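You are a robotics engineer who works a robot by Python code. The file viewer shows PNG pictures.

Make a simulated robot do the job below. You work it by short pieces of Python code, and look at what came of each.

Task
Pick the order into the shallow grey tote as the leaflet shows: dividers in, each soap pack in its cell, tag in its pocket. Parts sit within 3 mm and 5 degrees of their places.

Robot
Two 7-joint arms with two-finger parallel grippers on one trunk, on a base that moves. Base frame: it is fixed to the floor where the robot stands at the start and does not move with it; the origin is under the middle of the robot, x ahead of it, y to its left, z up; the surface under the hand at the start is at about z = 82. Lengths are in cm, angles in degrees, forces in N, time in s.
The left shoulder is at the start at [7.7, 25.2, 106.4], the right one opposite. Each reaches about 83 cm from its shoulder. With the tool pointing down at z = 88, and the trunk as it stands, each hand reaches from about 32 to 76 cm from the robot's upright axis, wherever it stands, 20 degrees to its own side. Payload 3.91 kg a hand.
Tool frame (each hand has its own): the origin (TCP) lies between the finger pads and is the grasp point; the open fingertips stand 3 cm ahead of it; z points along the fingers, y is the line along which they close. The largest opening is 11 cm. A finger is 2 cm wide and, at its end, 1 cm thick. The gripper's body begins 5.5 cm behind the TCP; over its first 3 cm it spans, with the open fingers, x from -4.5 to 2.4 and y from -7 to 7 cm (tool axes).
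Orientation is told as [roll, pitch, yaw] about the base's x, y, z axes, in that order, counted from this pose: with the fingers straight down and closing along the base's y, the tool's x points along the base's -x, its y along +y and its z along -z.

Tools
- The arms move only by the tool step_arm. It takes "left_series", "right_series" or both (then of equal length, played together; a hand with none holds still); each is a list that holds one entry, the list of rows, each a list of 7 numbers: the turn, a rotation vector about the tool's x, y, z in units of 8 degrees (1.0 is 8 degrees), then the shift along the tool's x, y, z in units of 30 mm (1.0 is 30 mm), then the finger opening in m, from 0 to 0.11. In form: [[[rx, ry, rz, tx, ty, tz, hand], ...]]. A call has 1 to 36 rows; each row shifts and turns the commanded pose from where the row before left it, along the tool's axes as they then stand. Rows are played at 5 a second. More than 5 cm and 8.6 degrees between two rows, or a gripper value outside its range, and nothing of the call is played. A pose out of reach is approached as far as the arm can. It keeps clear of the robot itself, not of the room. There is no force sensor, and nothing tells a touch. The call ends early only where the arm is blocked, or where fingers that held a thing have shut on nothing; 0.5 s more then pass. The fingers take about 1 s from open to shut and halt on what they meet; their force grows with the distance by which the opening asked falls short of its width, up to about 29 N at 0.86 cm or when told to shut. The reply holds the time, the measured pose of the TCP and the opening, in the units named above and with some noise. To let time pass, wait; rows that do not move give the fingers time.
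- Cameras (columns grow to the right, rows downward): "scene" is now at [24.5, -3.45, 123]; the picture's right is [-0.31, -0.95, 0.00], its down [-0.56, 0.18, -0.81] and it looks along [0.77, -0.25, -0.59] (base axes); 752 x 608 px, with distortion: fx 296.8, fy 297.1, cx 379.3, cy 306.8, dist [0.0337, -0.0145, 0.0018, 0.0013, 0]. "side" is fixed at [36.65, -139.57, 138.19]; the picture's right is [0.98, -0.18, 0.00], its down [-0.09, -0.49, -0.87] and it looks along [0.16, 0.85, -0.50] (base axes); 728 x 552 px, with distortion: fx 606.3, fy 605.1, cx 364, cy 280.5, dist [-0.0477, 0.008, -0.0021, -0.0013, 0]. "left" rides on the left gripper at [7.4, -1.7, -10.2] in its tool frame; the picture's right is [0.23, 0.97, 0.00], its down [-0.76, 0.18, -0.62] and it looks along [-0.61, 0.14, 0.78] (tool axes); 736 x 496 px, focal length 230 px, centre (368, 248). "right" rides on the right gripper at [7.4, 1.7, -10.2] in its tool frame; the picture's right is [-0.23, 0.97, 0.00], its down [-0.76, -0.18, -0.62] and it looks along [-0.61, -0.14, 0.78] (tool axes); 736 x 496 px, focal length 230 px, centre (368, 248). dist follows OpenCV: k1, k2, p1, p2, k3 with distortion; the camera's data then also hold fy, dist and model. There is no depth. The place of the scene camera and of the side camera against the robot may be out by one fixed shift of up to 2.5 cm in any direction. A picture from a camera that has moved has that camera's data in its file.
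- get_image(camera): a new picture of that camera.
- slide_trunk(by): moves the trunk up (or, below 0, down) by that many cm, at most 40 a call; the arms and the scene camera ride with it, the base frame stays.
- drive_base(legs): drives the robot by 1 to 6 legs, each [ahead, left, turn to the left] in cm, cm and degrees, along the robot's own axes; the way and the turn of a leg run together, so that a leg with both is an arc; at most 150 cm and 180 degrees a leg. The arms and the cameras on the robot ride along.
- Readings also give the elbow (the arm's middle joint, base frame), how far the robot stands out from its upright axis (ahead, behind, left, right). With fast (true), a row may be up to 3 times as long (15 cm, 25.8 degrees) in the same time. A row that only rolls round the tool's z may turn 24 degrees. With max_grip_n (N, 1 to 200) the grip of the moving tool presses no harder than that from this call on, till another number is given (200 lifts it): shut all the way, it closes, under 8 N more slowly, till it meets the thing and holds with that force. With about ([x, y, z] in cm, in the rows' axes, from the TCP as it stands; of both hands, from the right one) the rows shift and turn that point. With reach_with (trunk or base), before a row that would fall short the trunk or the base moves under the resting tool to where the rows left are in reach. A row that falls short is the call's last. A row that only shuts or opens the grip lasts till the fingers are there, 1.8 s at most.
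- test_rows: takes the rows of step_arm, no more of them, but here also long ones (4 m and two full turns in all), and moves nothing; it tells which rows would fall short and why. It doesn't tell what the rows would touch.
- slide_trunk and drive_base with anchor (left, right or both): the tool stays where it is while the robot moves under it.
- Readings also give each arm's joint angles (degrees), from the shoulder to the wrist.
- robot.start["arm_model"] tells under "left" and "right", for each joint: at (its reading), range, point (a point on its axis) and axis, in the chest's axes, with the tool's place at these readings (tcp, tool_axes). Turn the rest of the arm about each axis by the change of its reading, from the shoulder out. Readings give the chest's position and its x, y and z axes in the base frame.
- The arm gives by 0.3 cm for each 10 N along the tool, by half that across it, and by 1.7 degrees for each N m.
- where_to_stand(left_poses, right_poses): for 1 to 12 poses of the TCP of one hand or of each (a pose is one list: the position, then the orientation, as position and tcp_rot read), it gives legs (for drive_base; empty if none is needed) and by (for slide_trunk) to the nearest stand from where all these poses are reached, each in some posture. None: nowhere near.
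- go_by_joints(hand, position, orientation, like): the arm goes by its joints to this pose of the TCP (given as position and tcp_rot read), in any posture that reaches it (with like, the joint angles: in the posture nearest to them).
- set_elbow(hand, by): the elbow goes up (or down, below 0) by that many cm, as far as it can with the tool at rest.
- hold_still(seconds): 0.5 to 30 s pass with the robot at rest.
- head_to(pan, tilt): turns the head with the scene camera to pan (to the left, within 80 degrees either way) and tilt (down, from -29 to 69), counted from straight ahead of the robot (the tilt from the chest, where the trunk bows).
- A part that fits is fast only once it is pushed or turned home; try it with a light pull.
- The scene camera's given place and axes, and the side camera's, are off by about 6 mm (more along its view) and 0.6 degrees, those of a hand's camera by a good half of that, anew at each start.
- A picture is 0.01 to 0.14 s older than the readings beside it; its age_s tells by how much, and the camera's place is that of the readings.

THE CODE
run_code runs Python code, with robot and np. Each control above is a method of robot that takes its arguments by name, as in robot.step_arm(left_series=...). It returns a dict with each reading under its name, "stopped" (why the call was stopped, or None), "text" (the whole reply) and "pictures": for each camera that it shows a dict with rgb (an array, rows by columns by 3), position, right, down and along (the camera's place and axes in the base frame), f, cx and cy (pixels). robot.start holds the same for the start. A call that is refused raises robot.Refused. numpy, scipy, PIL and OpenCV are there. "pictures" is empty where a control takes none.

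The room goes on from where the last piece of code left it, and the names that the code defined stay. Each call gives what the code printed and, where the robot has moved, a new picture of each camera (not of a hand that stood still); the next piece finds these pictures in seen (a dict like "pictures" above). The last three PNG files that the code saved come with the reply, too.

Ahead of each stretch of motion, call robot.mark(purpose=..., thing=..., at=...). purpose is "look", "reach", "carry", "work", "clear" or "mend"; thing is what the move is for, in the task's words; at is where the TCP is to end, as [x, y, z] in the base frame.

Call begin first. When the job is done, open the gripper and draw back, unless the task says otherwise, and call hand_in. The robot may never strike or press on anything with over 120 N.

Request:
begin()

```text
The code runs in /workdir/runs/start0.
time_s: 0.0
left_position: [43.08, -3.09, 116.88]
left_tcp_rot: [0.0, 0.0, 0.1]
left_width: 11.01
left_joint angles: [147.9, 2.3, -69.6, 76.1, 112.2, -115.2, 83.6]
left_elbow: [37.07, 23.76, 121.88]
right_position: [33.49, -43.28, 113.23]
right_tcp_rot: [0.1, 0.0, -0.1]
right_width: 10.99
right_joint angles: [47.8, 118.3, 12.7, 112.3, 127.7, -104.0, 26.4]
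right_elbow: [6.11, -54.28, 122.87]
trunk travel left (down, up): [-32.7, 18.7]
robot x, y, heading: [-0.28, -0.09, -0.0]
stands out: [48.0, 31.1, 31.7, 62.1]
chest position: [5.99, -0.05, 107.51]
chest axes: [[0.8469, 0.0, -0.5317], [0.0, 1.0, 0.0], [0.5317, 0.0, 0.8469]]
head pan, tilt: [-17.9, 36.2]
at 0 s; pictures: scene, right, left, side
```

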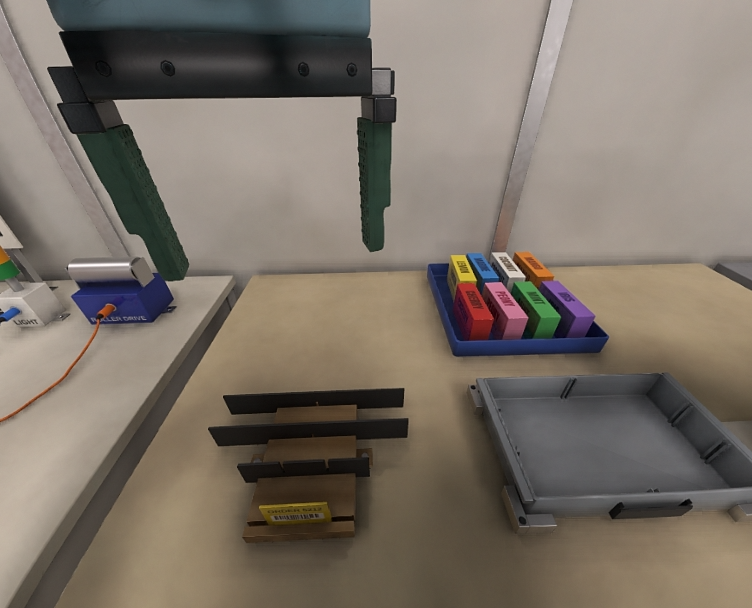

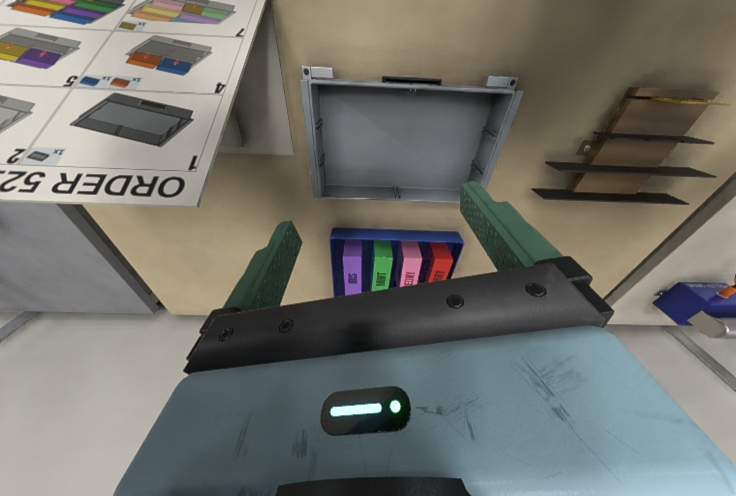

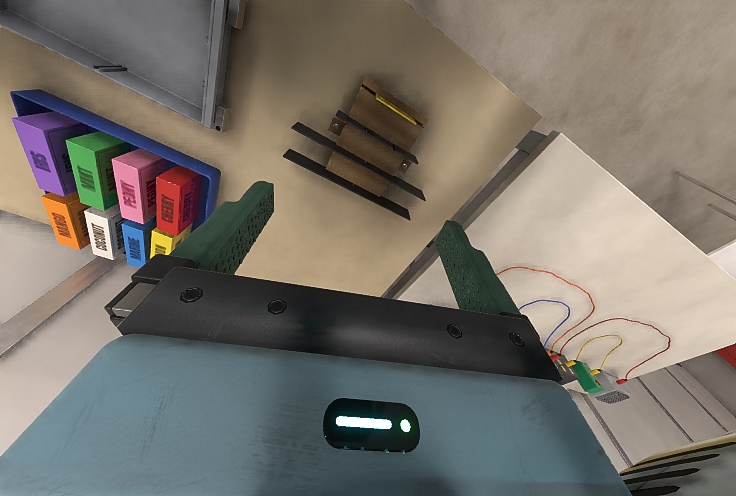

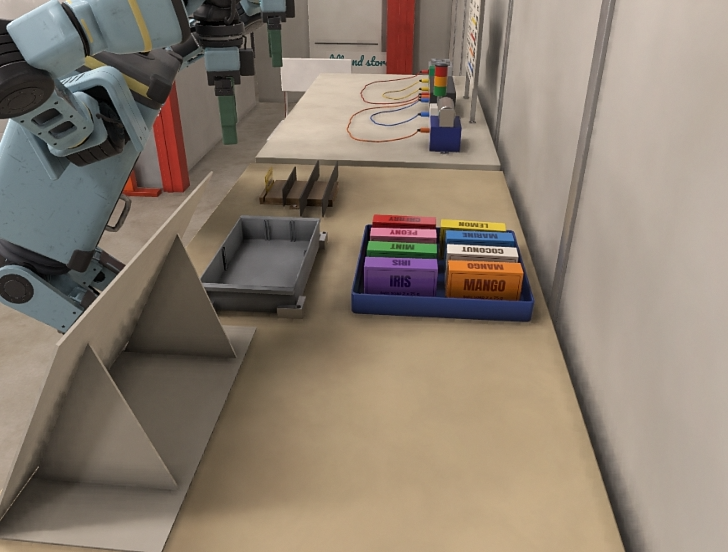

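```python
import os, json
print(os.getcwd(), os.listdir('.'))
s=robot.start
for k,v in s.items():
    if k not in('pictures',): print(k, v)
for k,p in s['pictures'].items():
    print(k,{a:(b if a!='rgb' else b.shape) for a,b in p.items()})
print([m for m in dir(robot) if not m.startswith('_')])
```

```text
/workdir/runs/start0 ['now.json', '.link', '.new', '.mark', '.shown', 'printed.txt', 'pics']
stopped None
text time_s: 0.0
left_position: [43.08, -3.09, 116.88]
left_tcp_rot: [0.0, 0.0, 0.1]
left_width: 11.01
left_joint angles: [147.9, 2.3, -69.6, 76.1, 112.2, -115.2, 83.6]
left_elbow: [37.07, 23.76, 121.88]
right_position: [33.49, -43.28, 113.23]
right_tcp_rot: [0.1, 0.0, -0.1]
right_width: 10.99
right_joint angles: [47.8, 118.3, 12.7, 112.3, 127.7, -104.0, 26.4]
right_elbow: [6.11, -54.28, 122.87]
trunk travel left (down, up): [-32.7, 18.7]
robot x, y, heading: [-0.28, -0.09, -0.0]
stands out: [48.0, 31.1, 31.7, 62.1]
chest position: [5.99, -0.05, 107.51]
chest axes: [[0.8469, 0.0, -0.5317], [0.0, 1.0, 0.0], [0.5317, 0.0, 0.8469]]
head pan, tilt: [-17.9, 36.2]
time_s 0.0
left_position [43.08, -3.09, 116.88]
left_tcp_rot [0.0, 0.0, 0.1]
left_width 11.01
left_joint angles [147.9, 2.3, -69.6, 76.1, 112.2, -115.2, 83.6]
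left_elbow [37.07, 23.76, 121.88]
right_position [33.49, -43.28, 113.23]
right_tcp_rot [0.1, 0.0, -0.1]
right_width 10.99
right_joint angles [47.8, 118.3, 12.7, 112.3, 127.7, -104.0, 26.4]
right_elbow [6.11, -54.28, 122.87]
trunk travel left (down, up) [-32.7, 18.7]
robot x, y, heading [-0.28, -0.09, -0.0]
stands out [48.0, 31.1, 31.7, 62.1]
chest position [5.99, -0.05, 107.51]
chest axes [[0.8469, 0.0, -0.5317], [0.0, 1.0, 0.0], [0.5317, 0.0, 0.8469]]
head pan, tilt [-17.9, 36.2]
arm_model {'left': {'at': [147.87, 2.28, -69.58, 76.05, 112.17, -115.17, 83.55], 'range': [[-66.0, 170.0], [-23.0, 147.0], [-147.0, 147.0], [2.0, 144.0], [-164.0, 164.0], [-115.0, 115.0], [-172.0, 172.0]], 'point': [[2.0, 18.2, 0.0], [2.0, 25.2, 0.0], [7.31, 25.6, 8.45], [18.86, 23.72, 28.81], [19.23, 15.67, 35.2], [16.32, -3.11, 43.86], [19.24, -3.11, 39.2]], 'axis': [[0.0, -1.0, 0.0], [-0.8469, 0.0, 0.5318], [-0.5314, -0.0398, -0.8462], [0.801, -0.3487, -0.4866], [0.1395, 0.8992, -0.4147], [-0.8414, -0.1132, -0.5285], [-0.5319, 0.0001, 0.8468]], 'slides': [False, False, False, False, False, False, False], 'tcp': [26.43, -3.12, 27.77], 'tool_axes': [[-0.8468, -0.001, -0.5319], [-0.0007, 1.0, -0.0006], [0.5319, -0.0001, -0.8468]]}, 'right': {'at': [47.8, 118.31, 12.69, 112.29, 127.69, -104.04, 26.4], 'range': [[-66.0, 170.0], [-23.0, 147.0], [-147.0, 147.0], [2.0, 144.0], [-164.0, 164.0], [-115.0, 115.0], [-172.0, 172.0]], 'point': [[2.0, -18.2, 0.0], [2.0, -25.2, 0.0], [-1.51, -33.99, 3.18], [-8.16, -54.19, 13.16], [-2.58, -52.28, 21.58], [10.1, -43.29, 35.54], [13.02, -43.29, 30.88]], 'axis': [[0.0, -1.0, 0.0], [-0.6717, 0.0, -0.7409], [-0.3514, -0.8804, 0.3186], [-0.7839, 0.4627, 0.4141], [0.607, 0.4304, 0.6681], [0.3757, -0.8962, 0.2361], [0.5322, 0.0001, -0.8466]], 'slides': [False, False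, False, False, False, False, False], 'tcp': [20.21, -43.29, 19.45], 'tool_axes': [[-0.8466, 0.0011, -0.5322], [0.0009, 1.0, 0.0006], [0.5322, 0.0001, -0.8466]]}}
scene {'position': array([ 24.5 ,  -3.45, 123.  ]), 'right': array([-0.307 , -0.9517,  0.    ]), 'down': array([-0.5617,  0.1812, -0.8072]), 'along': array([ 0.7682, -0.2479, -0.5902]), 'f': 296.8, 'cx': 379.3, 'cy': 306.8, 'fy': 297.1, 'dist': array([ 0.0337, -0.0145,  0.0018,  0.0013,  0.    ]), 'model': 'radial', 'age_s': 0.048, 'rgb': (608, 752, 3)}
right {'position': array([ 26.07, -41.57, 123.35]), 'right': array([0.2282, 0.9736, 0.0011]), 'down': array([ 0.7609, -0.1791,  0.6236]), 'along': array([ 0.6074, -0.1415, -0.7817]), 'f': 230.5, 'cx': 368.0, 'cy': 248.0, 'age_s': 0.044, 'rgb': (496, 736, 3)}
left {'position': array([ 35.79,  -4.79, 127.22]), 'right': array([-0.2288,  0.9734, -0.0034]), 'down': array([0.7604, 0.1809, 0.6238]), 'along': array([ 0.6079,  0.1402, -0.7816]), 'f': 230.5, 'cx': 368.0, 'cy': 248.0, 'age_s': 0.041, 'rgb': (496, 736, 3)}
side {'position': array([  36.65, -139.57,  138.19]), 'right': array([ 0.983 , -0.1836,  0.    ]), 'down': array([-0.0911, -0.4878, -0.8682]), 'along': array([ 0.1594,  0.8534, -0.4962]), 'f': 606.3, 'cx': 364.0, 'cy': 280.5, 'fy': 605.1, 'dist': array([-0.0477,  0.008 , -0.0021, -0.0013,  0.    ]), 'model': 'radial', 'age_s': 0.046, 'rgb': (552, 728, 3)}
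['Refused', 'start']
at 0 s; pictures: none, as the robot has not moved
```

```python
import cv2
from PIL import Image
def crop(p,box,sc=4,name='c.png',rot=0):
    im=p['rgb'] if isinstance(p,dict) else p
    x0,y0,x1,y1=box
    c=cv2.resize(im[y0:y1,x0:x1],None,fx=sc,fy=sc,interpolation=cv2.INTER_CUBIC)
    if rot: c=np.rot90(c,rot)
    Image.fromarray(np.ascontiguousarray(c)).save(name)
P0=s['pictures']
crop(P0['right'],(0,0,300,230),4,'a.png',2)
crop(P0['scene'],(190,360,430,560),5,'b.png')
crop(P0['scene'],(450,350,752,550),4,'c.png')
```

```text
at 0 s; pictures: a.png, b.png, c.png
```

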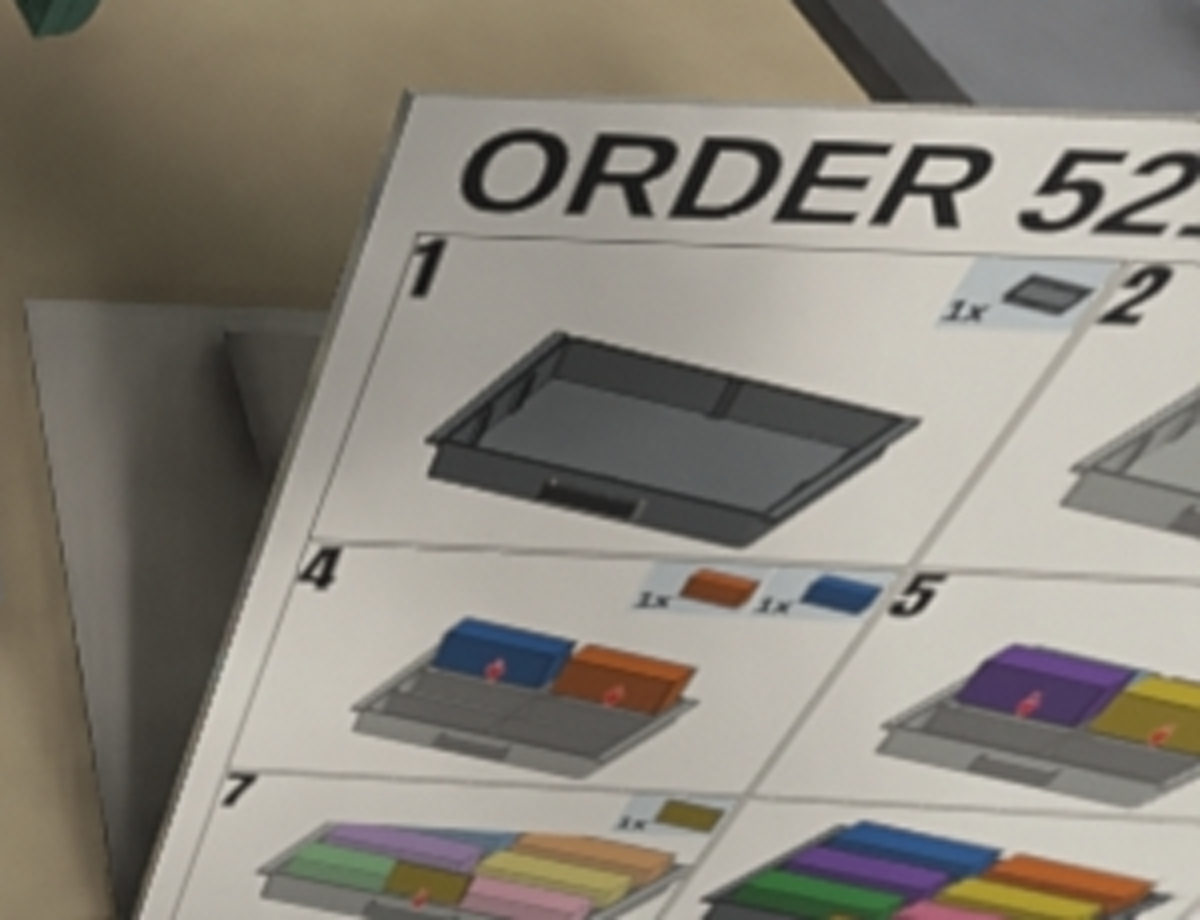

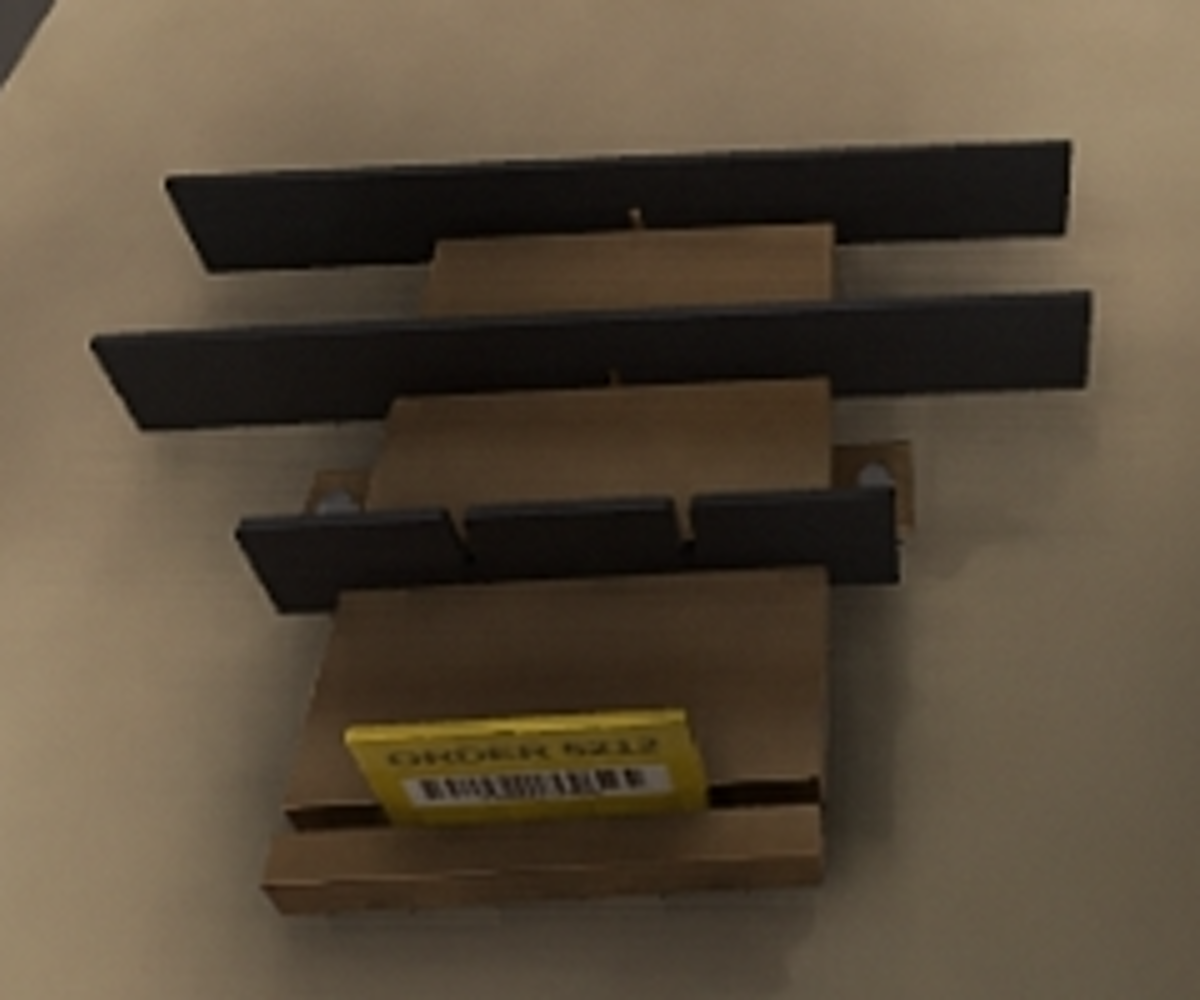

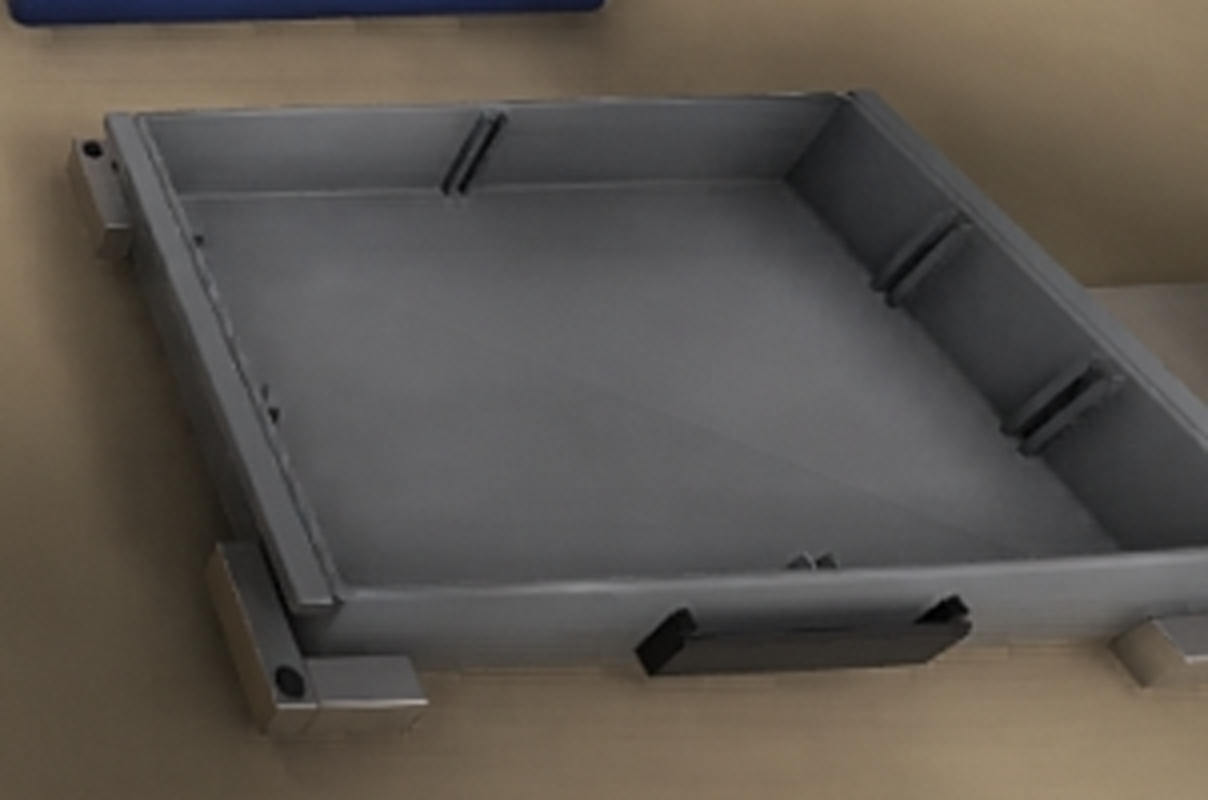

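```python
def avg(cam,n=6):
    ps=[robot.get_image(camera=cam) for _ in range(n)]
    ps=[r['pictures'][cam] for r in ps]
    p=dict(ps[-1])
    p['rgb']=np.clip(np.mean([q['rgb'].astype(float) for q in ps],0)+.5,0,255).astype(np.uint8)
    for k in('position','right','down','along'): p[k]=np.mean([q[k] for q in ps],0)
    return p
A0={c:avg(c) for c in('scene','side','left','right')}
for c in A0: print(c,A0[c]['position'],A0[c]['along'])
robot.mark(purpose='look',thing='leaflet',at=[33.49,-43.28,113.23])
r=robot.head_to(pan=-62,tilt=28)
print(r['text'])
```

```text
scene [ 24.5   -3.45 123.  ] [ 0.7682 -0.2479 -0.5902]
side [  36.65 -139.57  138.19] [ 0.1594  0.8534 -0.4962]
left [ 35.79  -4.79 127.22] [ 0.6079  0.1402 -0.7816]
right [ 26.07 -41.57 123.35] [ 0.6074 -0.1415 -0.7817]
time_s: 1.5
left_position: [43.08, -3.08, 116.88]
left_tcp_rot: [0.0, 0.0, 0.1]
left_width: 11.01
left_joint angles: [147.9, 2.3, -69.6, 76.1, 112.2, -115.2, 83.6]
left_elbow: [37.07, 23.76, 121.88]
right_position: [33.49, -43.28, 113.23]
right_tcp_rot: [0.1, 0.0, -0.1]
right_width: 10.99
right_joint angles: [47.8, 118.3, 12.7, 112.3, 127.7, -104.0, 26.4]
right_elbow: [6.11, -54.28, 122.87]
trunk travel left (down, up): [-32.7, 18.7]
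robot x, y, heading: [-0.28, -0.09, -0.0]
stands out: [48.0, 31.1, 31.7, 62.1]
chest position: [5.99, -0.05, 107.51]
chest axes: [[0.847, 0.0, -0.5317], [0.0, 1.0, 0.0], [0.5317, 0.0, 0.847]]
head pan, tilt: [-62.0, 28.0]
at 2 s; pictures: scene, side
```

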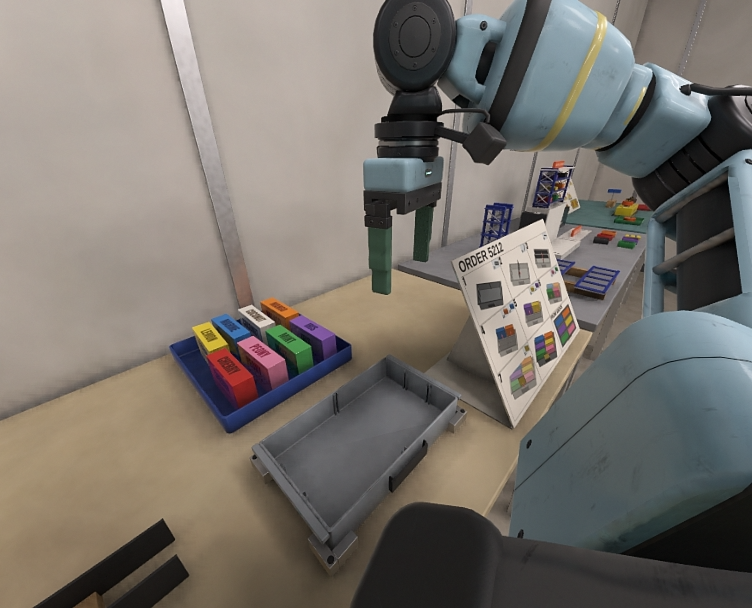

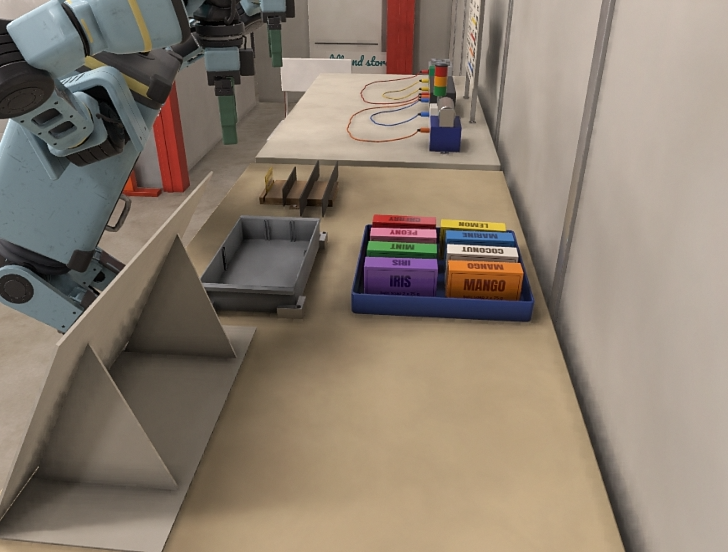

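```python
A1=avg('scene',16)
print({k:v for k,v in A1.items() if k!='rgb'})
crop(A1,(440,205,600,440),5,'a.png')
src=np.float32([[452.5,262],[543,219.5],[580,329],[514,427]])
W,H=1200,1000
M=cv2.getPerspectiveTransform(src,np.float32([[0,0],[W,0],[W,H],[0,H]]))
Image.fromarray(cv2.warpPerspective(A1['rgb'],M,(W,H),flags=cv2.INTER_LANCZOS4)).save('b.png')
crop(A1,(230,335,490,590),4,'c.png')
```

```text
{'position': array([ 19.37, -10.45, 124.65]), 'right': array([-0.8829, -0.4695,  0.    ]), 'down': array([-0.2206,  0.4148, -0.8827]), 'along': array([ 0.4145, -0.7794, -0.4698]), 'f': 296.8, 'cx': 379.3, 'cy': 306.8, 'fy': 297.1, 'dist': array([ 0.0337, -0.0145,  0.0018,  0.0013,  0.    ]), 'model': 'radial', 'age_s': 0.022}
at 2 s; pictures: a.png, b.png, c.png
```

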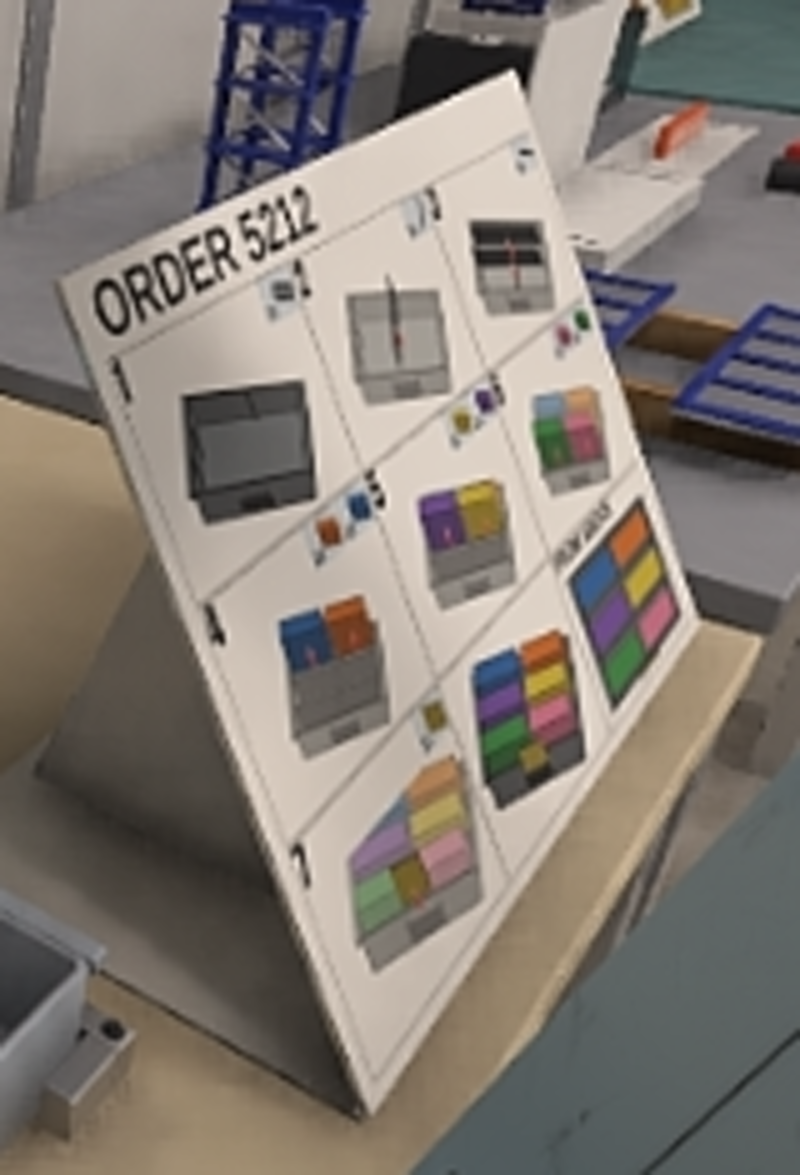

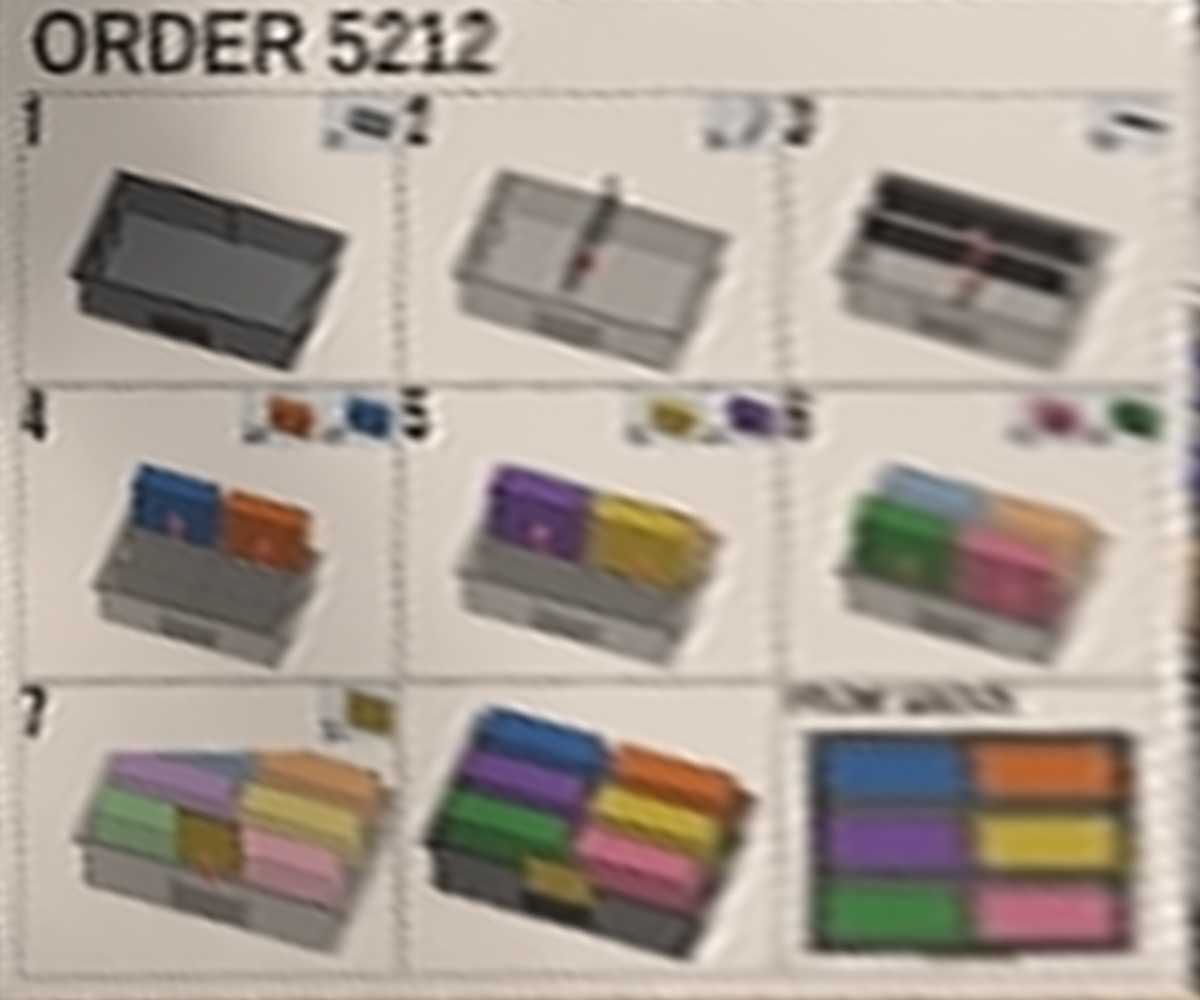

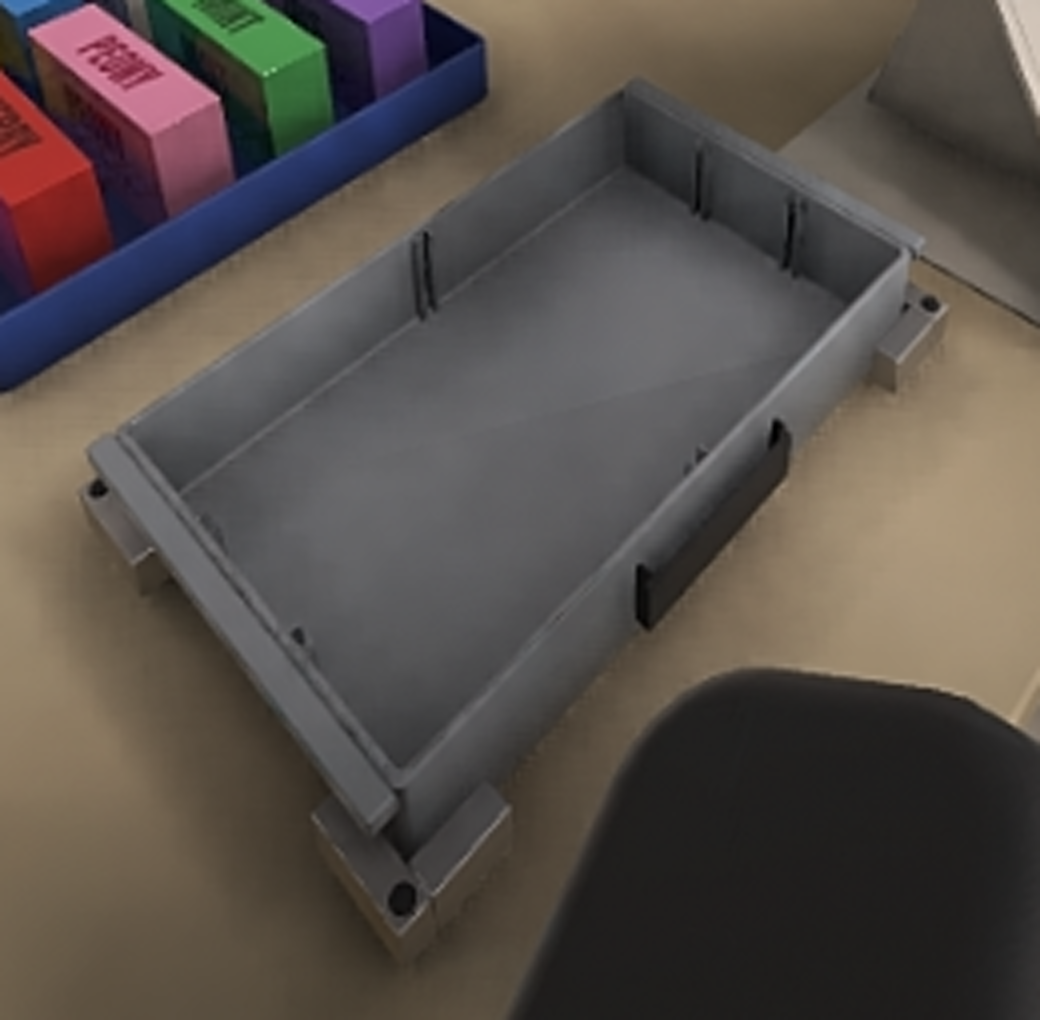

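```python
from scipy.spatial.transform import Rotation as Rot
from scipy.optimize import least_squares
np.set_printoptions(precision=2,suppress=True,linewidth=150)
def Kof(p): return np.array([[p['f'],0,p['cx']],[0,p.get('fy',p['f']),p['cy']],[0,0,1.]])
def Rof(p):
    R=np.array([p['right'],p['down'],p['along']]).T
    u,_,vt=np.linalg.svd(R); return u@vt
def proj(p,X):
    X=np.atleast_2d(np.array(X,float)); c=(X-p['position'])@Rof(p)
    x=c[:,0]/c[:,2]; y=c[:,1]/c[:,2]
    if 'dist' in p:
        k1,k2,p1,p2,k3=p['dist']; r2=x*x+y*y; f=1+k1*r2+k2*r2*r2+k3*r2**3
        x,y=x*f+2*p1*x*y+p2*(r2+2*x*x), y*f+p1*(r2+2*y*y)+2*p2*x*y
    return np.stack([x*p['f']+p['cx'],y*p.get('fy',p['f'])+p['cy']],1)
def ray(p,uv):
    q=cv2.undistortPoints(np.array([[uv]],float),Kof(p),np.array(p.get('dist',np.zeros(5)),float))[0,0]
    d=Rof(p)@np.array([q[0],q[1],1.]); return d/np.linalg.norm(d)
def onz(p,uv,z):
    d=ray(p,uv); return p['position']+d*(z-p['position'][2])/d[2]
def tri(obs):
    A=np.zeros((3,3));b=np.zeros(3)
    for p,uv in obs:
        d=ray(p,uv);M=np.eye(3)-np.outer(d,d);A+=M;b+=M@p['position']
    X=np.linalg.solve(A,b)
    return X,[np.round(proj(p,X)[0]-uv,1) for p,uv in obs]
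def zoom(p,box,sc=6,name='c.png',gamma=0.7,step=10,lines=None,pts=None):
    im=p['rgb']; x0,y0,x1,y1=box
    c=cv2.resize(im[y0:y1,x0:x1],None,fx=sc,fy=sc,interpolation=cv2.INTER_CUBIC)
    c=(255*(c/255.)**gamma).astype(np.uint8).copy()
    f=lambda u,v:(int(round(((u-x0+.5)*sc-.5)*16)),int(round(((v-y0+.5)*sc-.5)*16)))
    if step:
        for u in range((x0+step-1)//step*step,x1,step):
            X=int((u-x0+.5)*sc); cv2.line(c,(X,0),(X,8),(0,255,255),1); cv2.putText(c,str(u),(X-12,20),0,0.38,(0,255,255),1)
        for v in range((y0+step-1)//step*step,y1,step):
            Y=int((v-y0+.5)*sc); cv2.line(c,(0,Y),(8,Y),(0,255,255),1); cv2.putText(c,str(v),(10,Y+4),0,0.38,(0,255,255),1)
    if lines is not None:
        for L in lines:
            a,b=np.array(L[0],float),np.array(L[1],float); col=L[2] if len(L)>2 else (255,0,0)
            Q=a+(b-a)*np.linspace(0,1,8)[:,None]
            if (((Q-p['position'])@p['along'])<1).any(): continue
            q=proj(p,Q)
            if np.abs(q).max()>5000: continue
            for i in range(7): cv2.line(c,f(*q[i]),f(*q[i+1]),col,1,cv2.LINE_AA,4)
    if pts is not None:
        for q in proj(p,pts): cv2.circle(c,f(*q),48,(0,255,0),1,cv2.LINE_AA,4)
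    Image.fromarray(c).save(name)
def uz(box,sc,X,Y): return np.array([box[0]+(X+.5)/sc-.5,box[1]+(Y+.5)/sc-.5])
zoom(A0['right'],(290,55,535,215),5,'a.png')
zoom(A0['side'],(190,150,350,325),6,'b.png')
zoom(A0['left'],(275,65,435,230),6,'c.png')
```

```text
at 2 s; pictures: a.png, b.png, c.png
```

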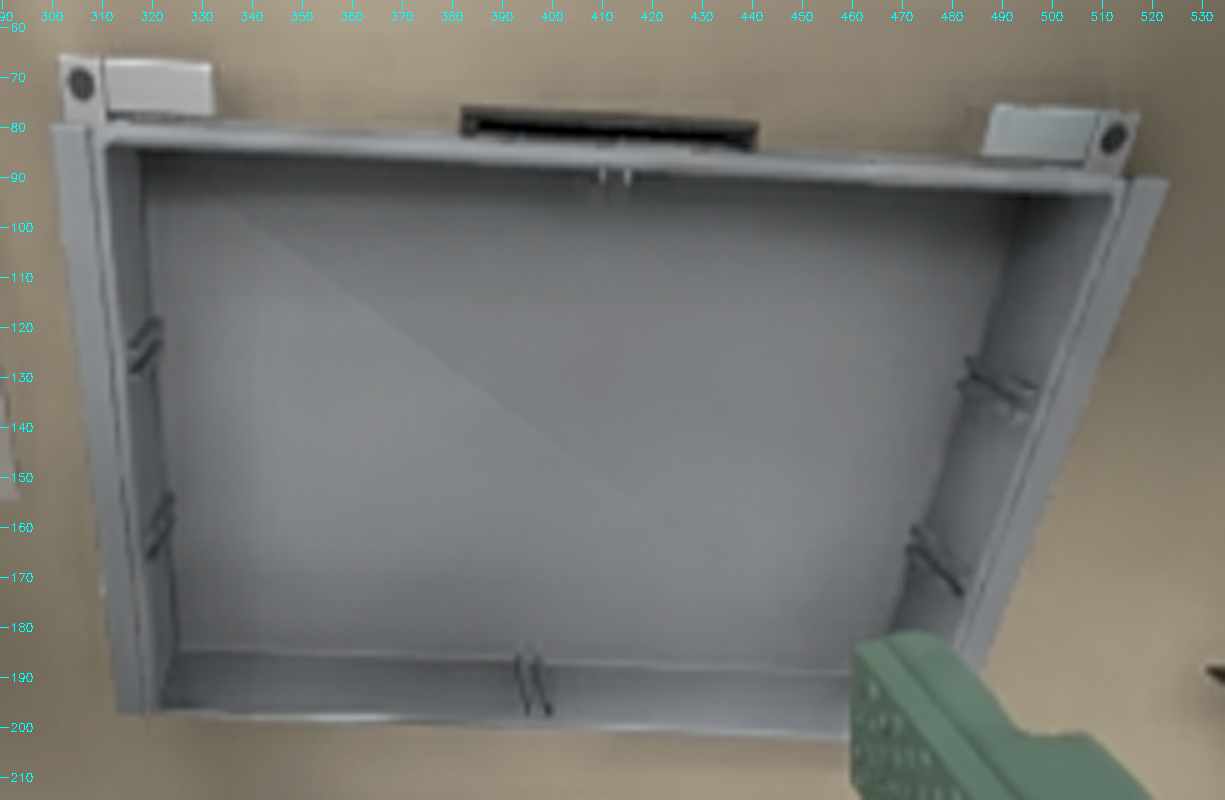

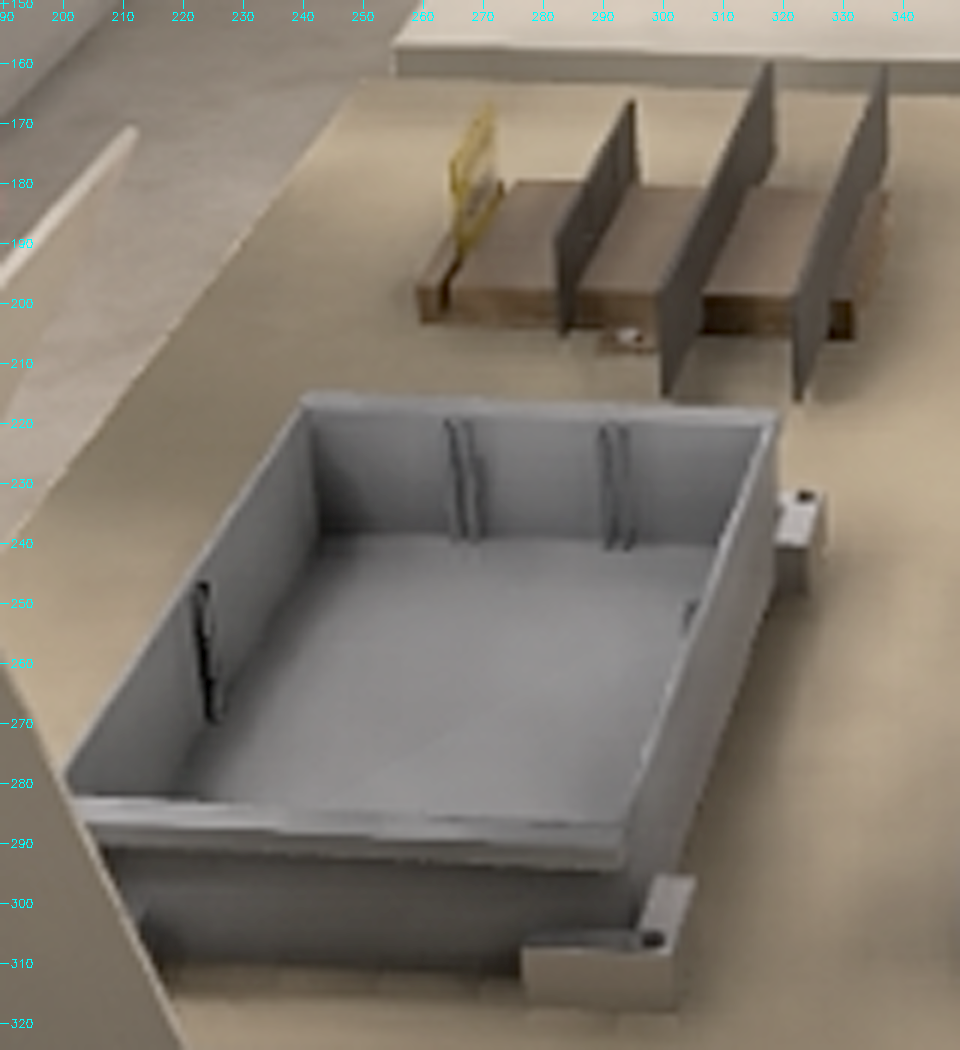

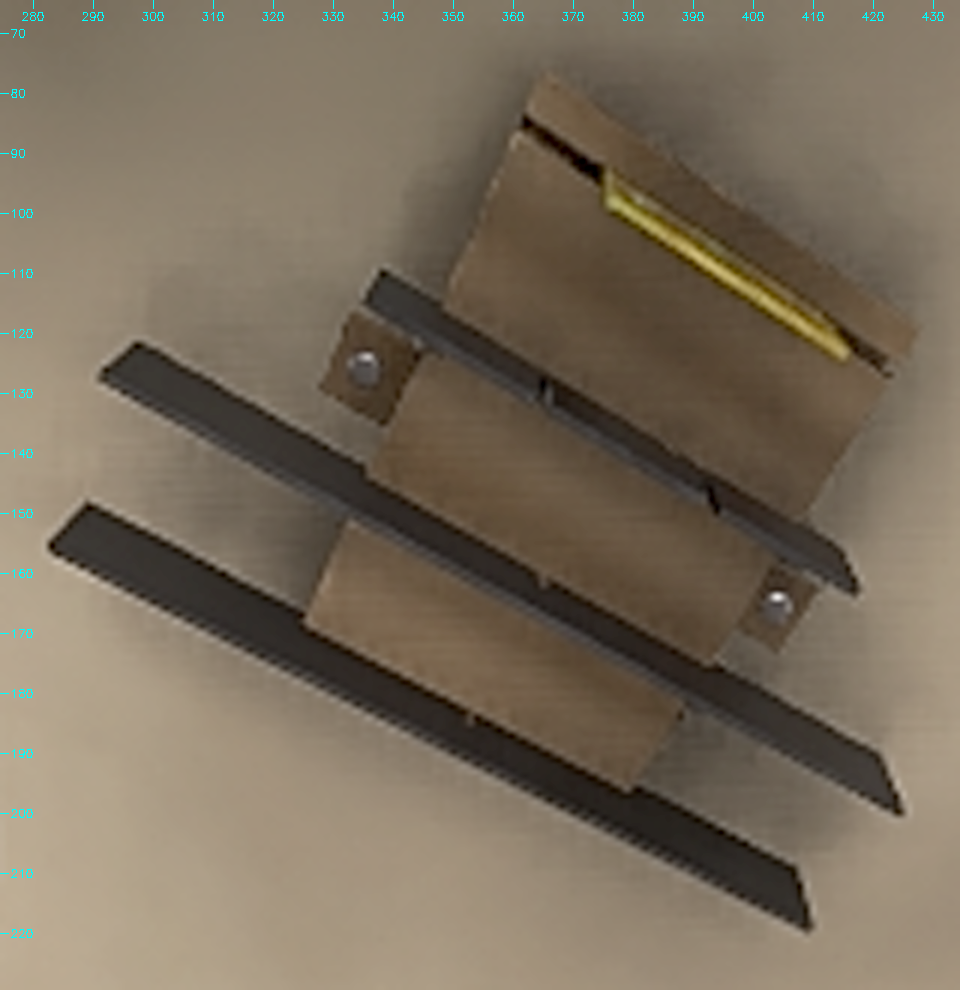

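```python
zoom(A0['right'],(520,75,736,215),5,'a.png')
zoom(A0['scene'],(195,375,420,555),5,'b.png')
zoom(A0['scene'],(460,360,752,540),4,'c.png')
```

```text
at 2 s; pictures: a.png, b.png, c.png
```

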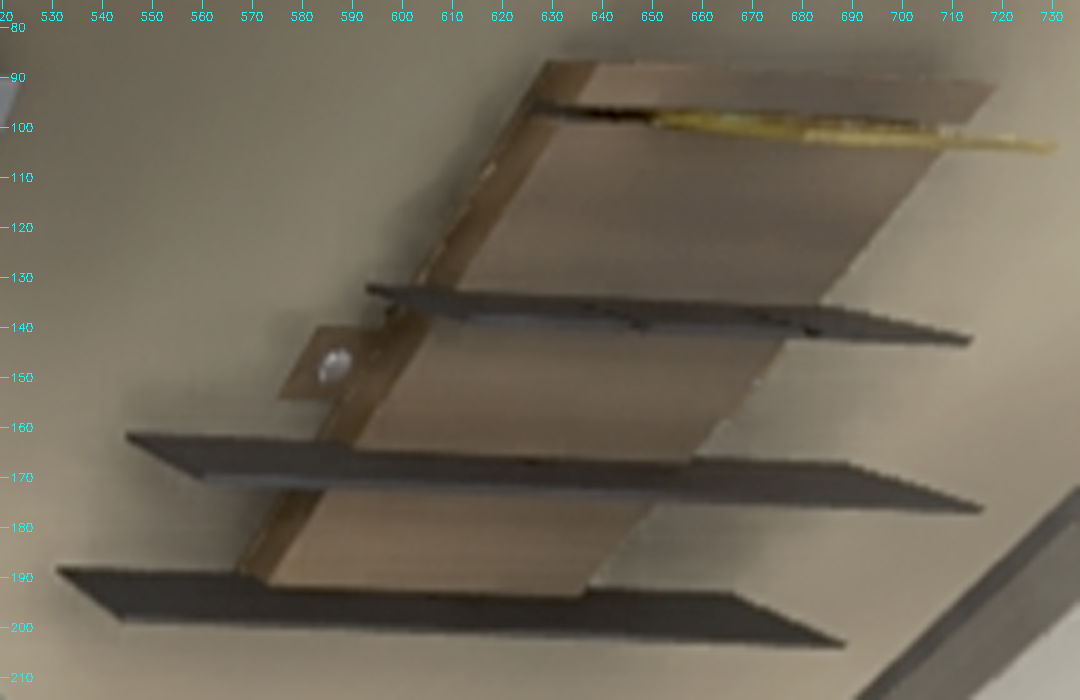

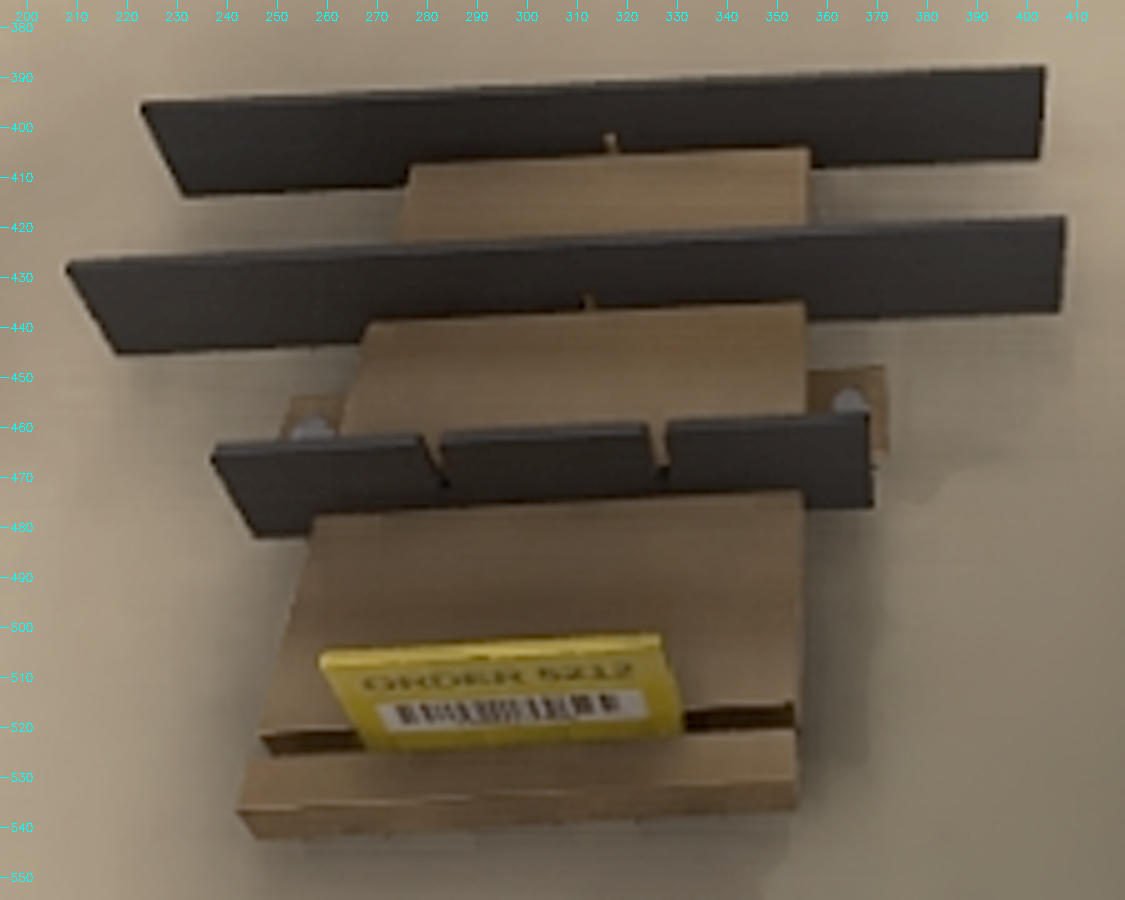

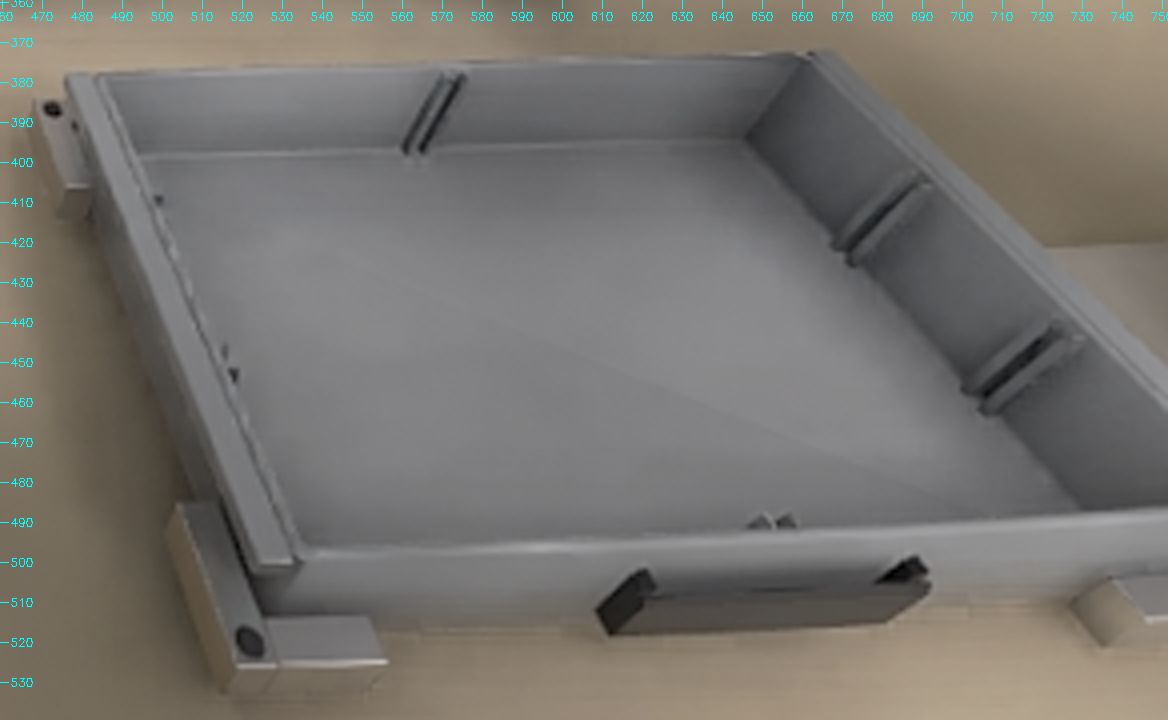

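```python
zoom(A0['left'],(0,0,260,280),4,'a.png')
zoom(A0['scene'],(420,240,620,365),6,'b.png')
zoom(A0['side'],(340,205,545,330),6,'c.png')
```

```text
at 2 s; pictures: a.png, b.png, c.png
```

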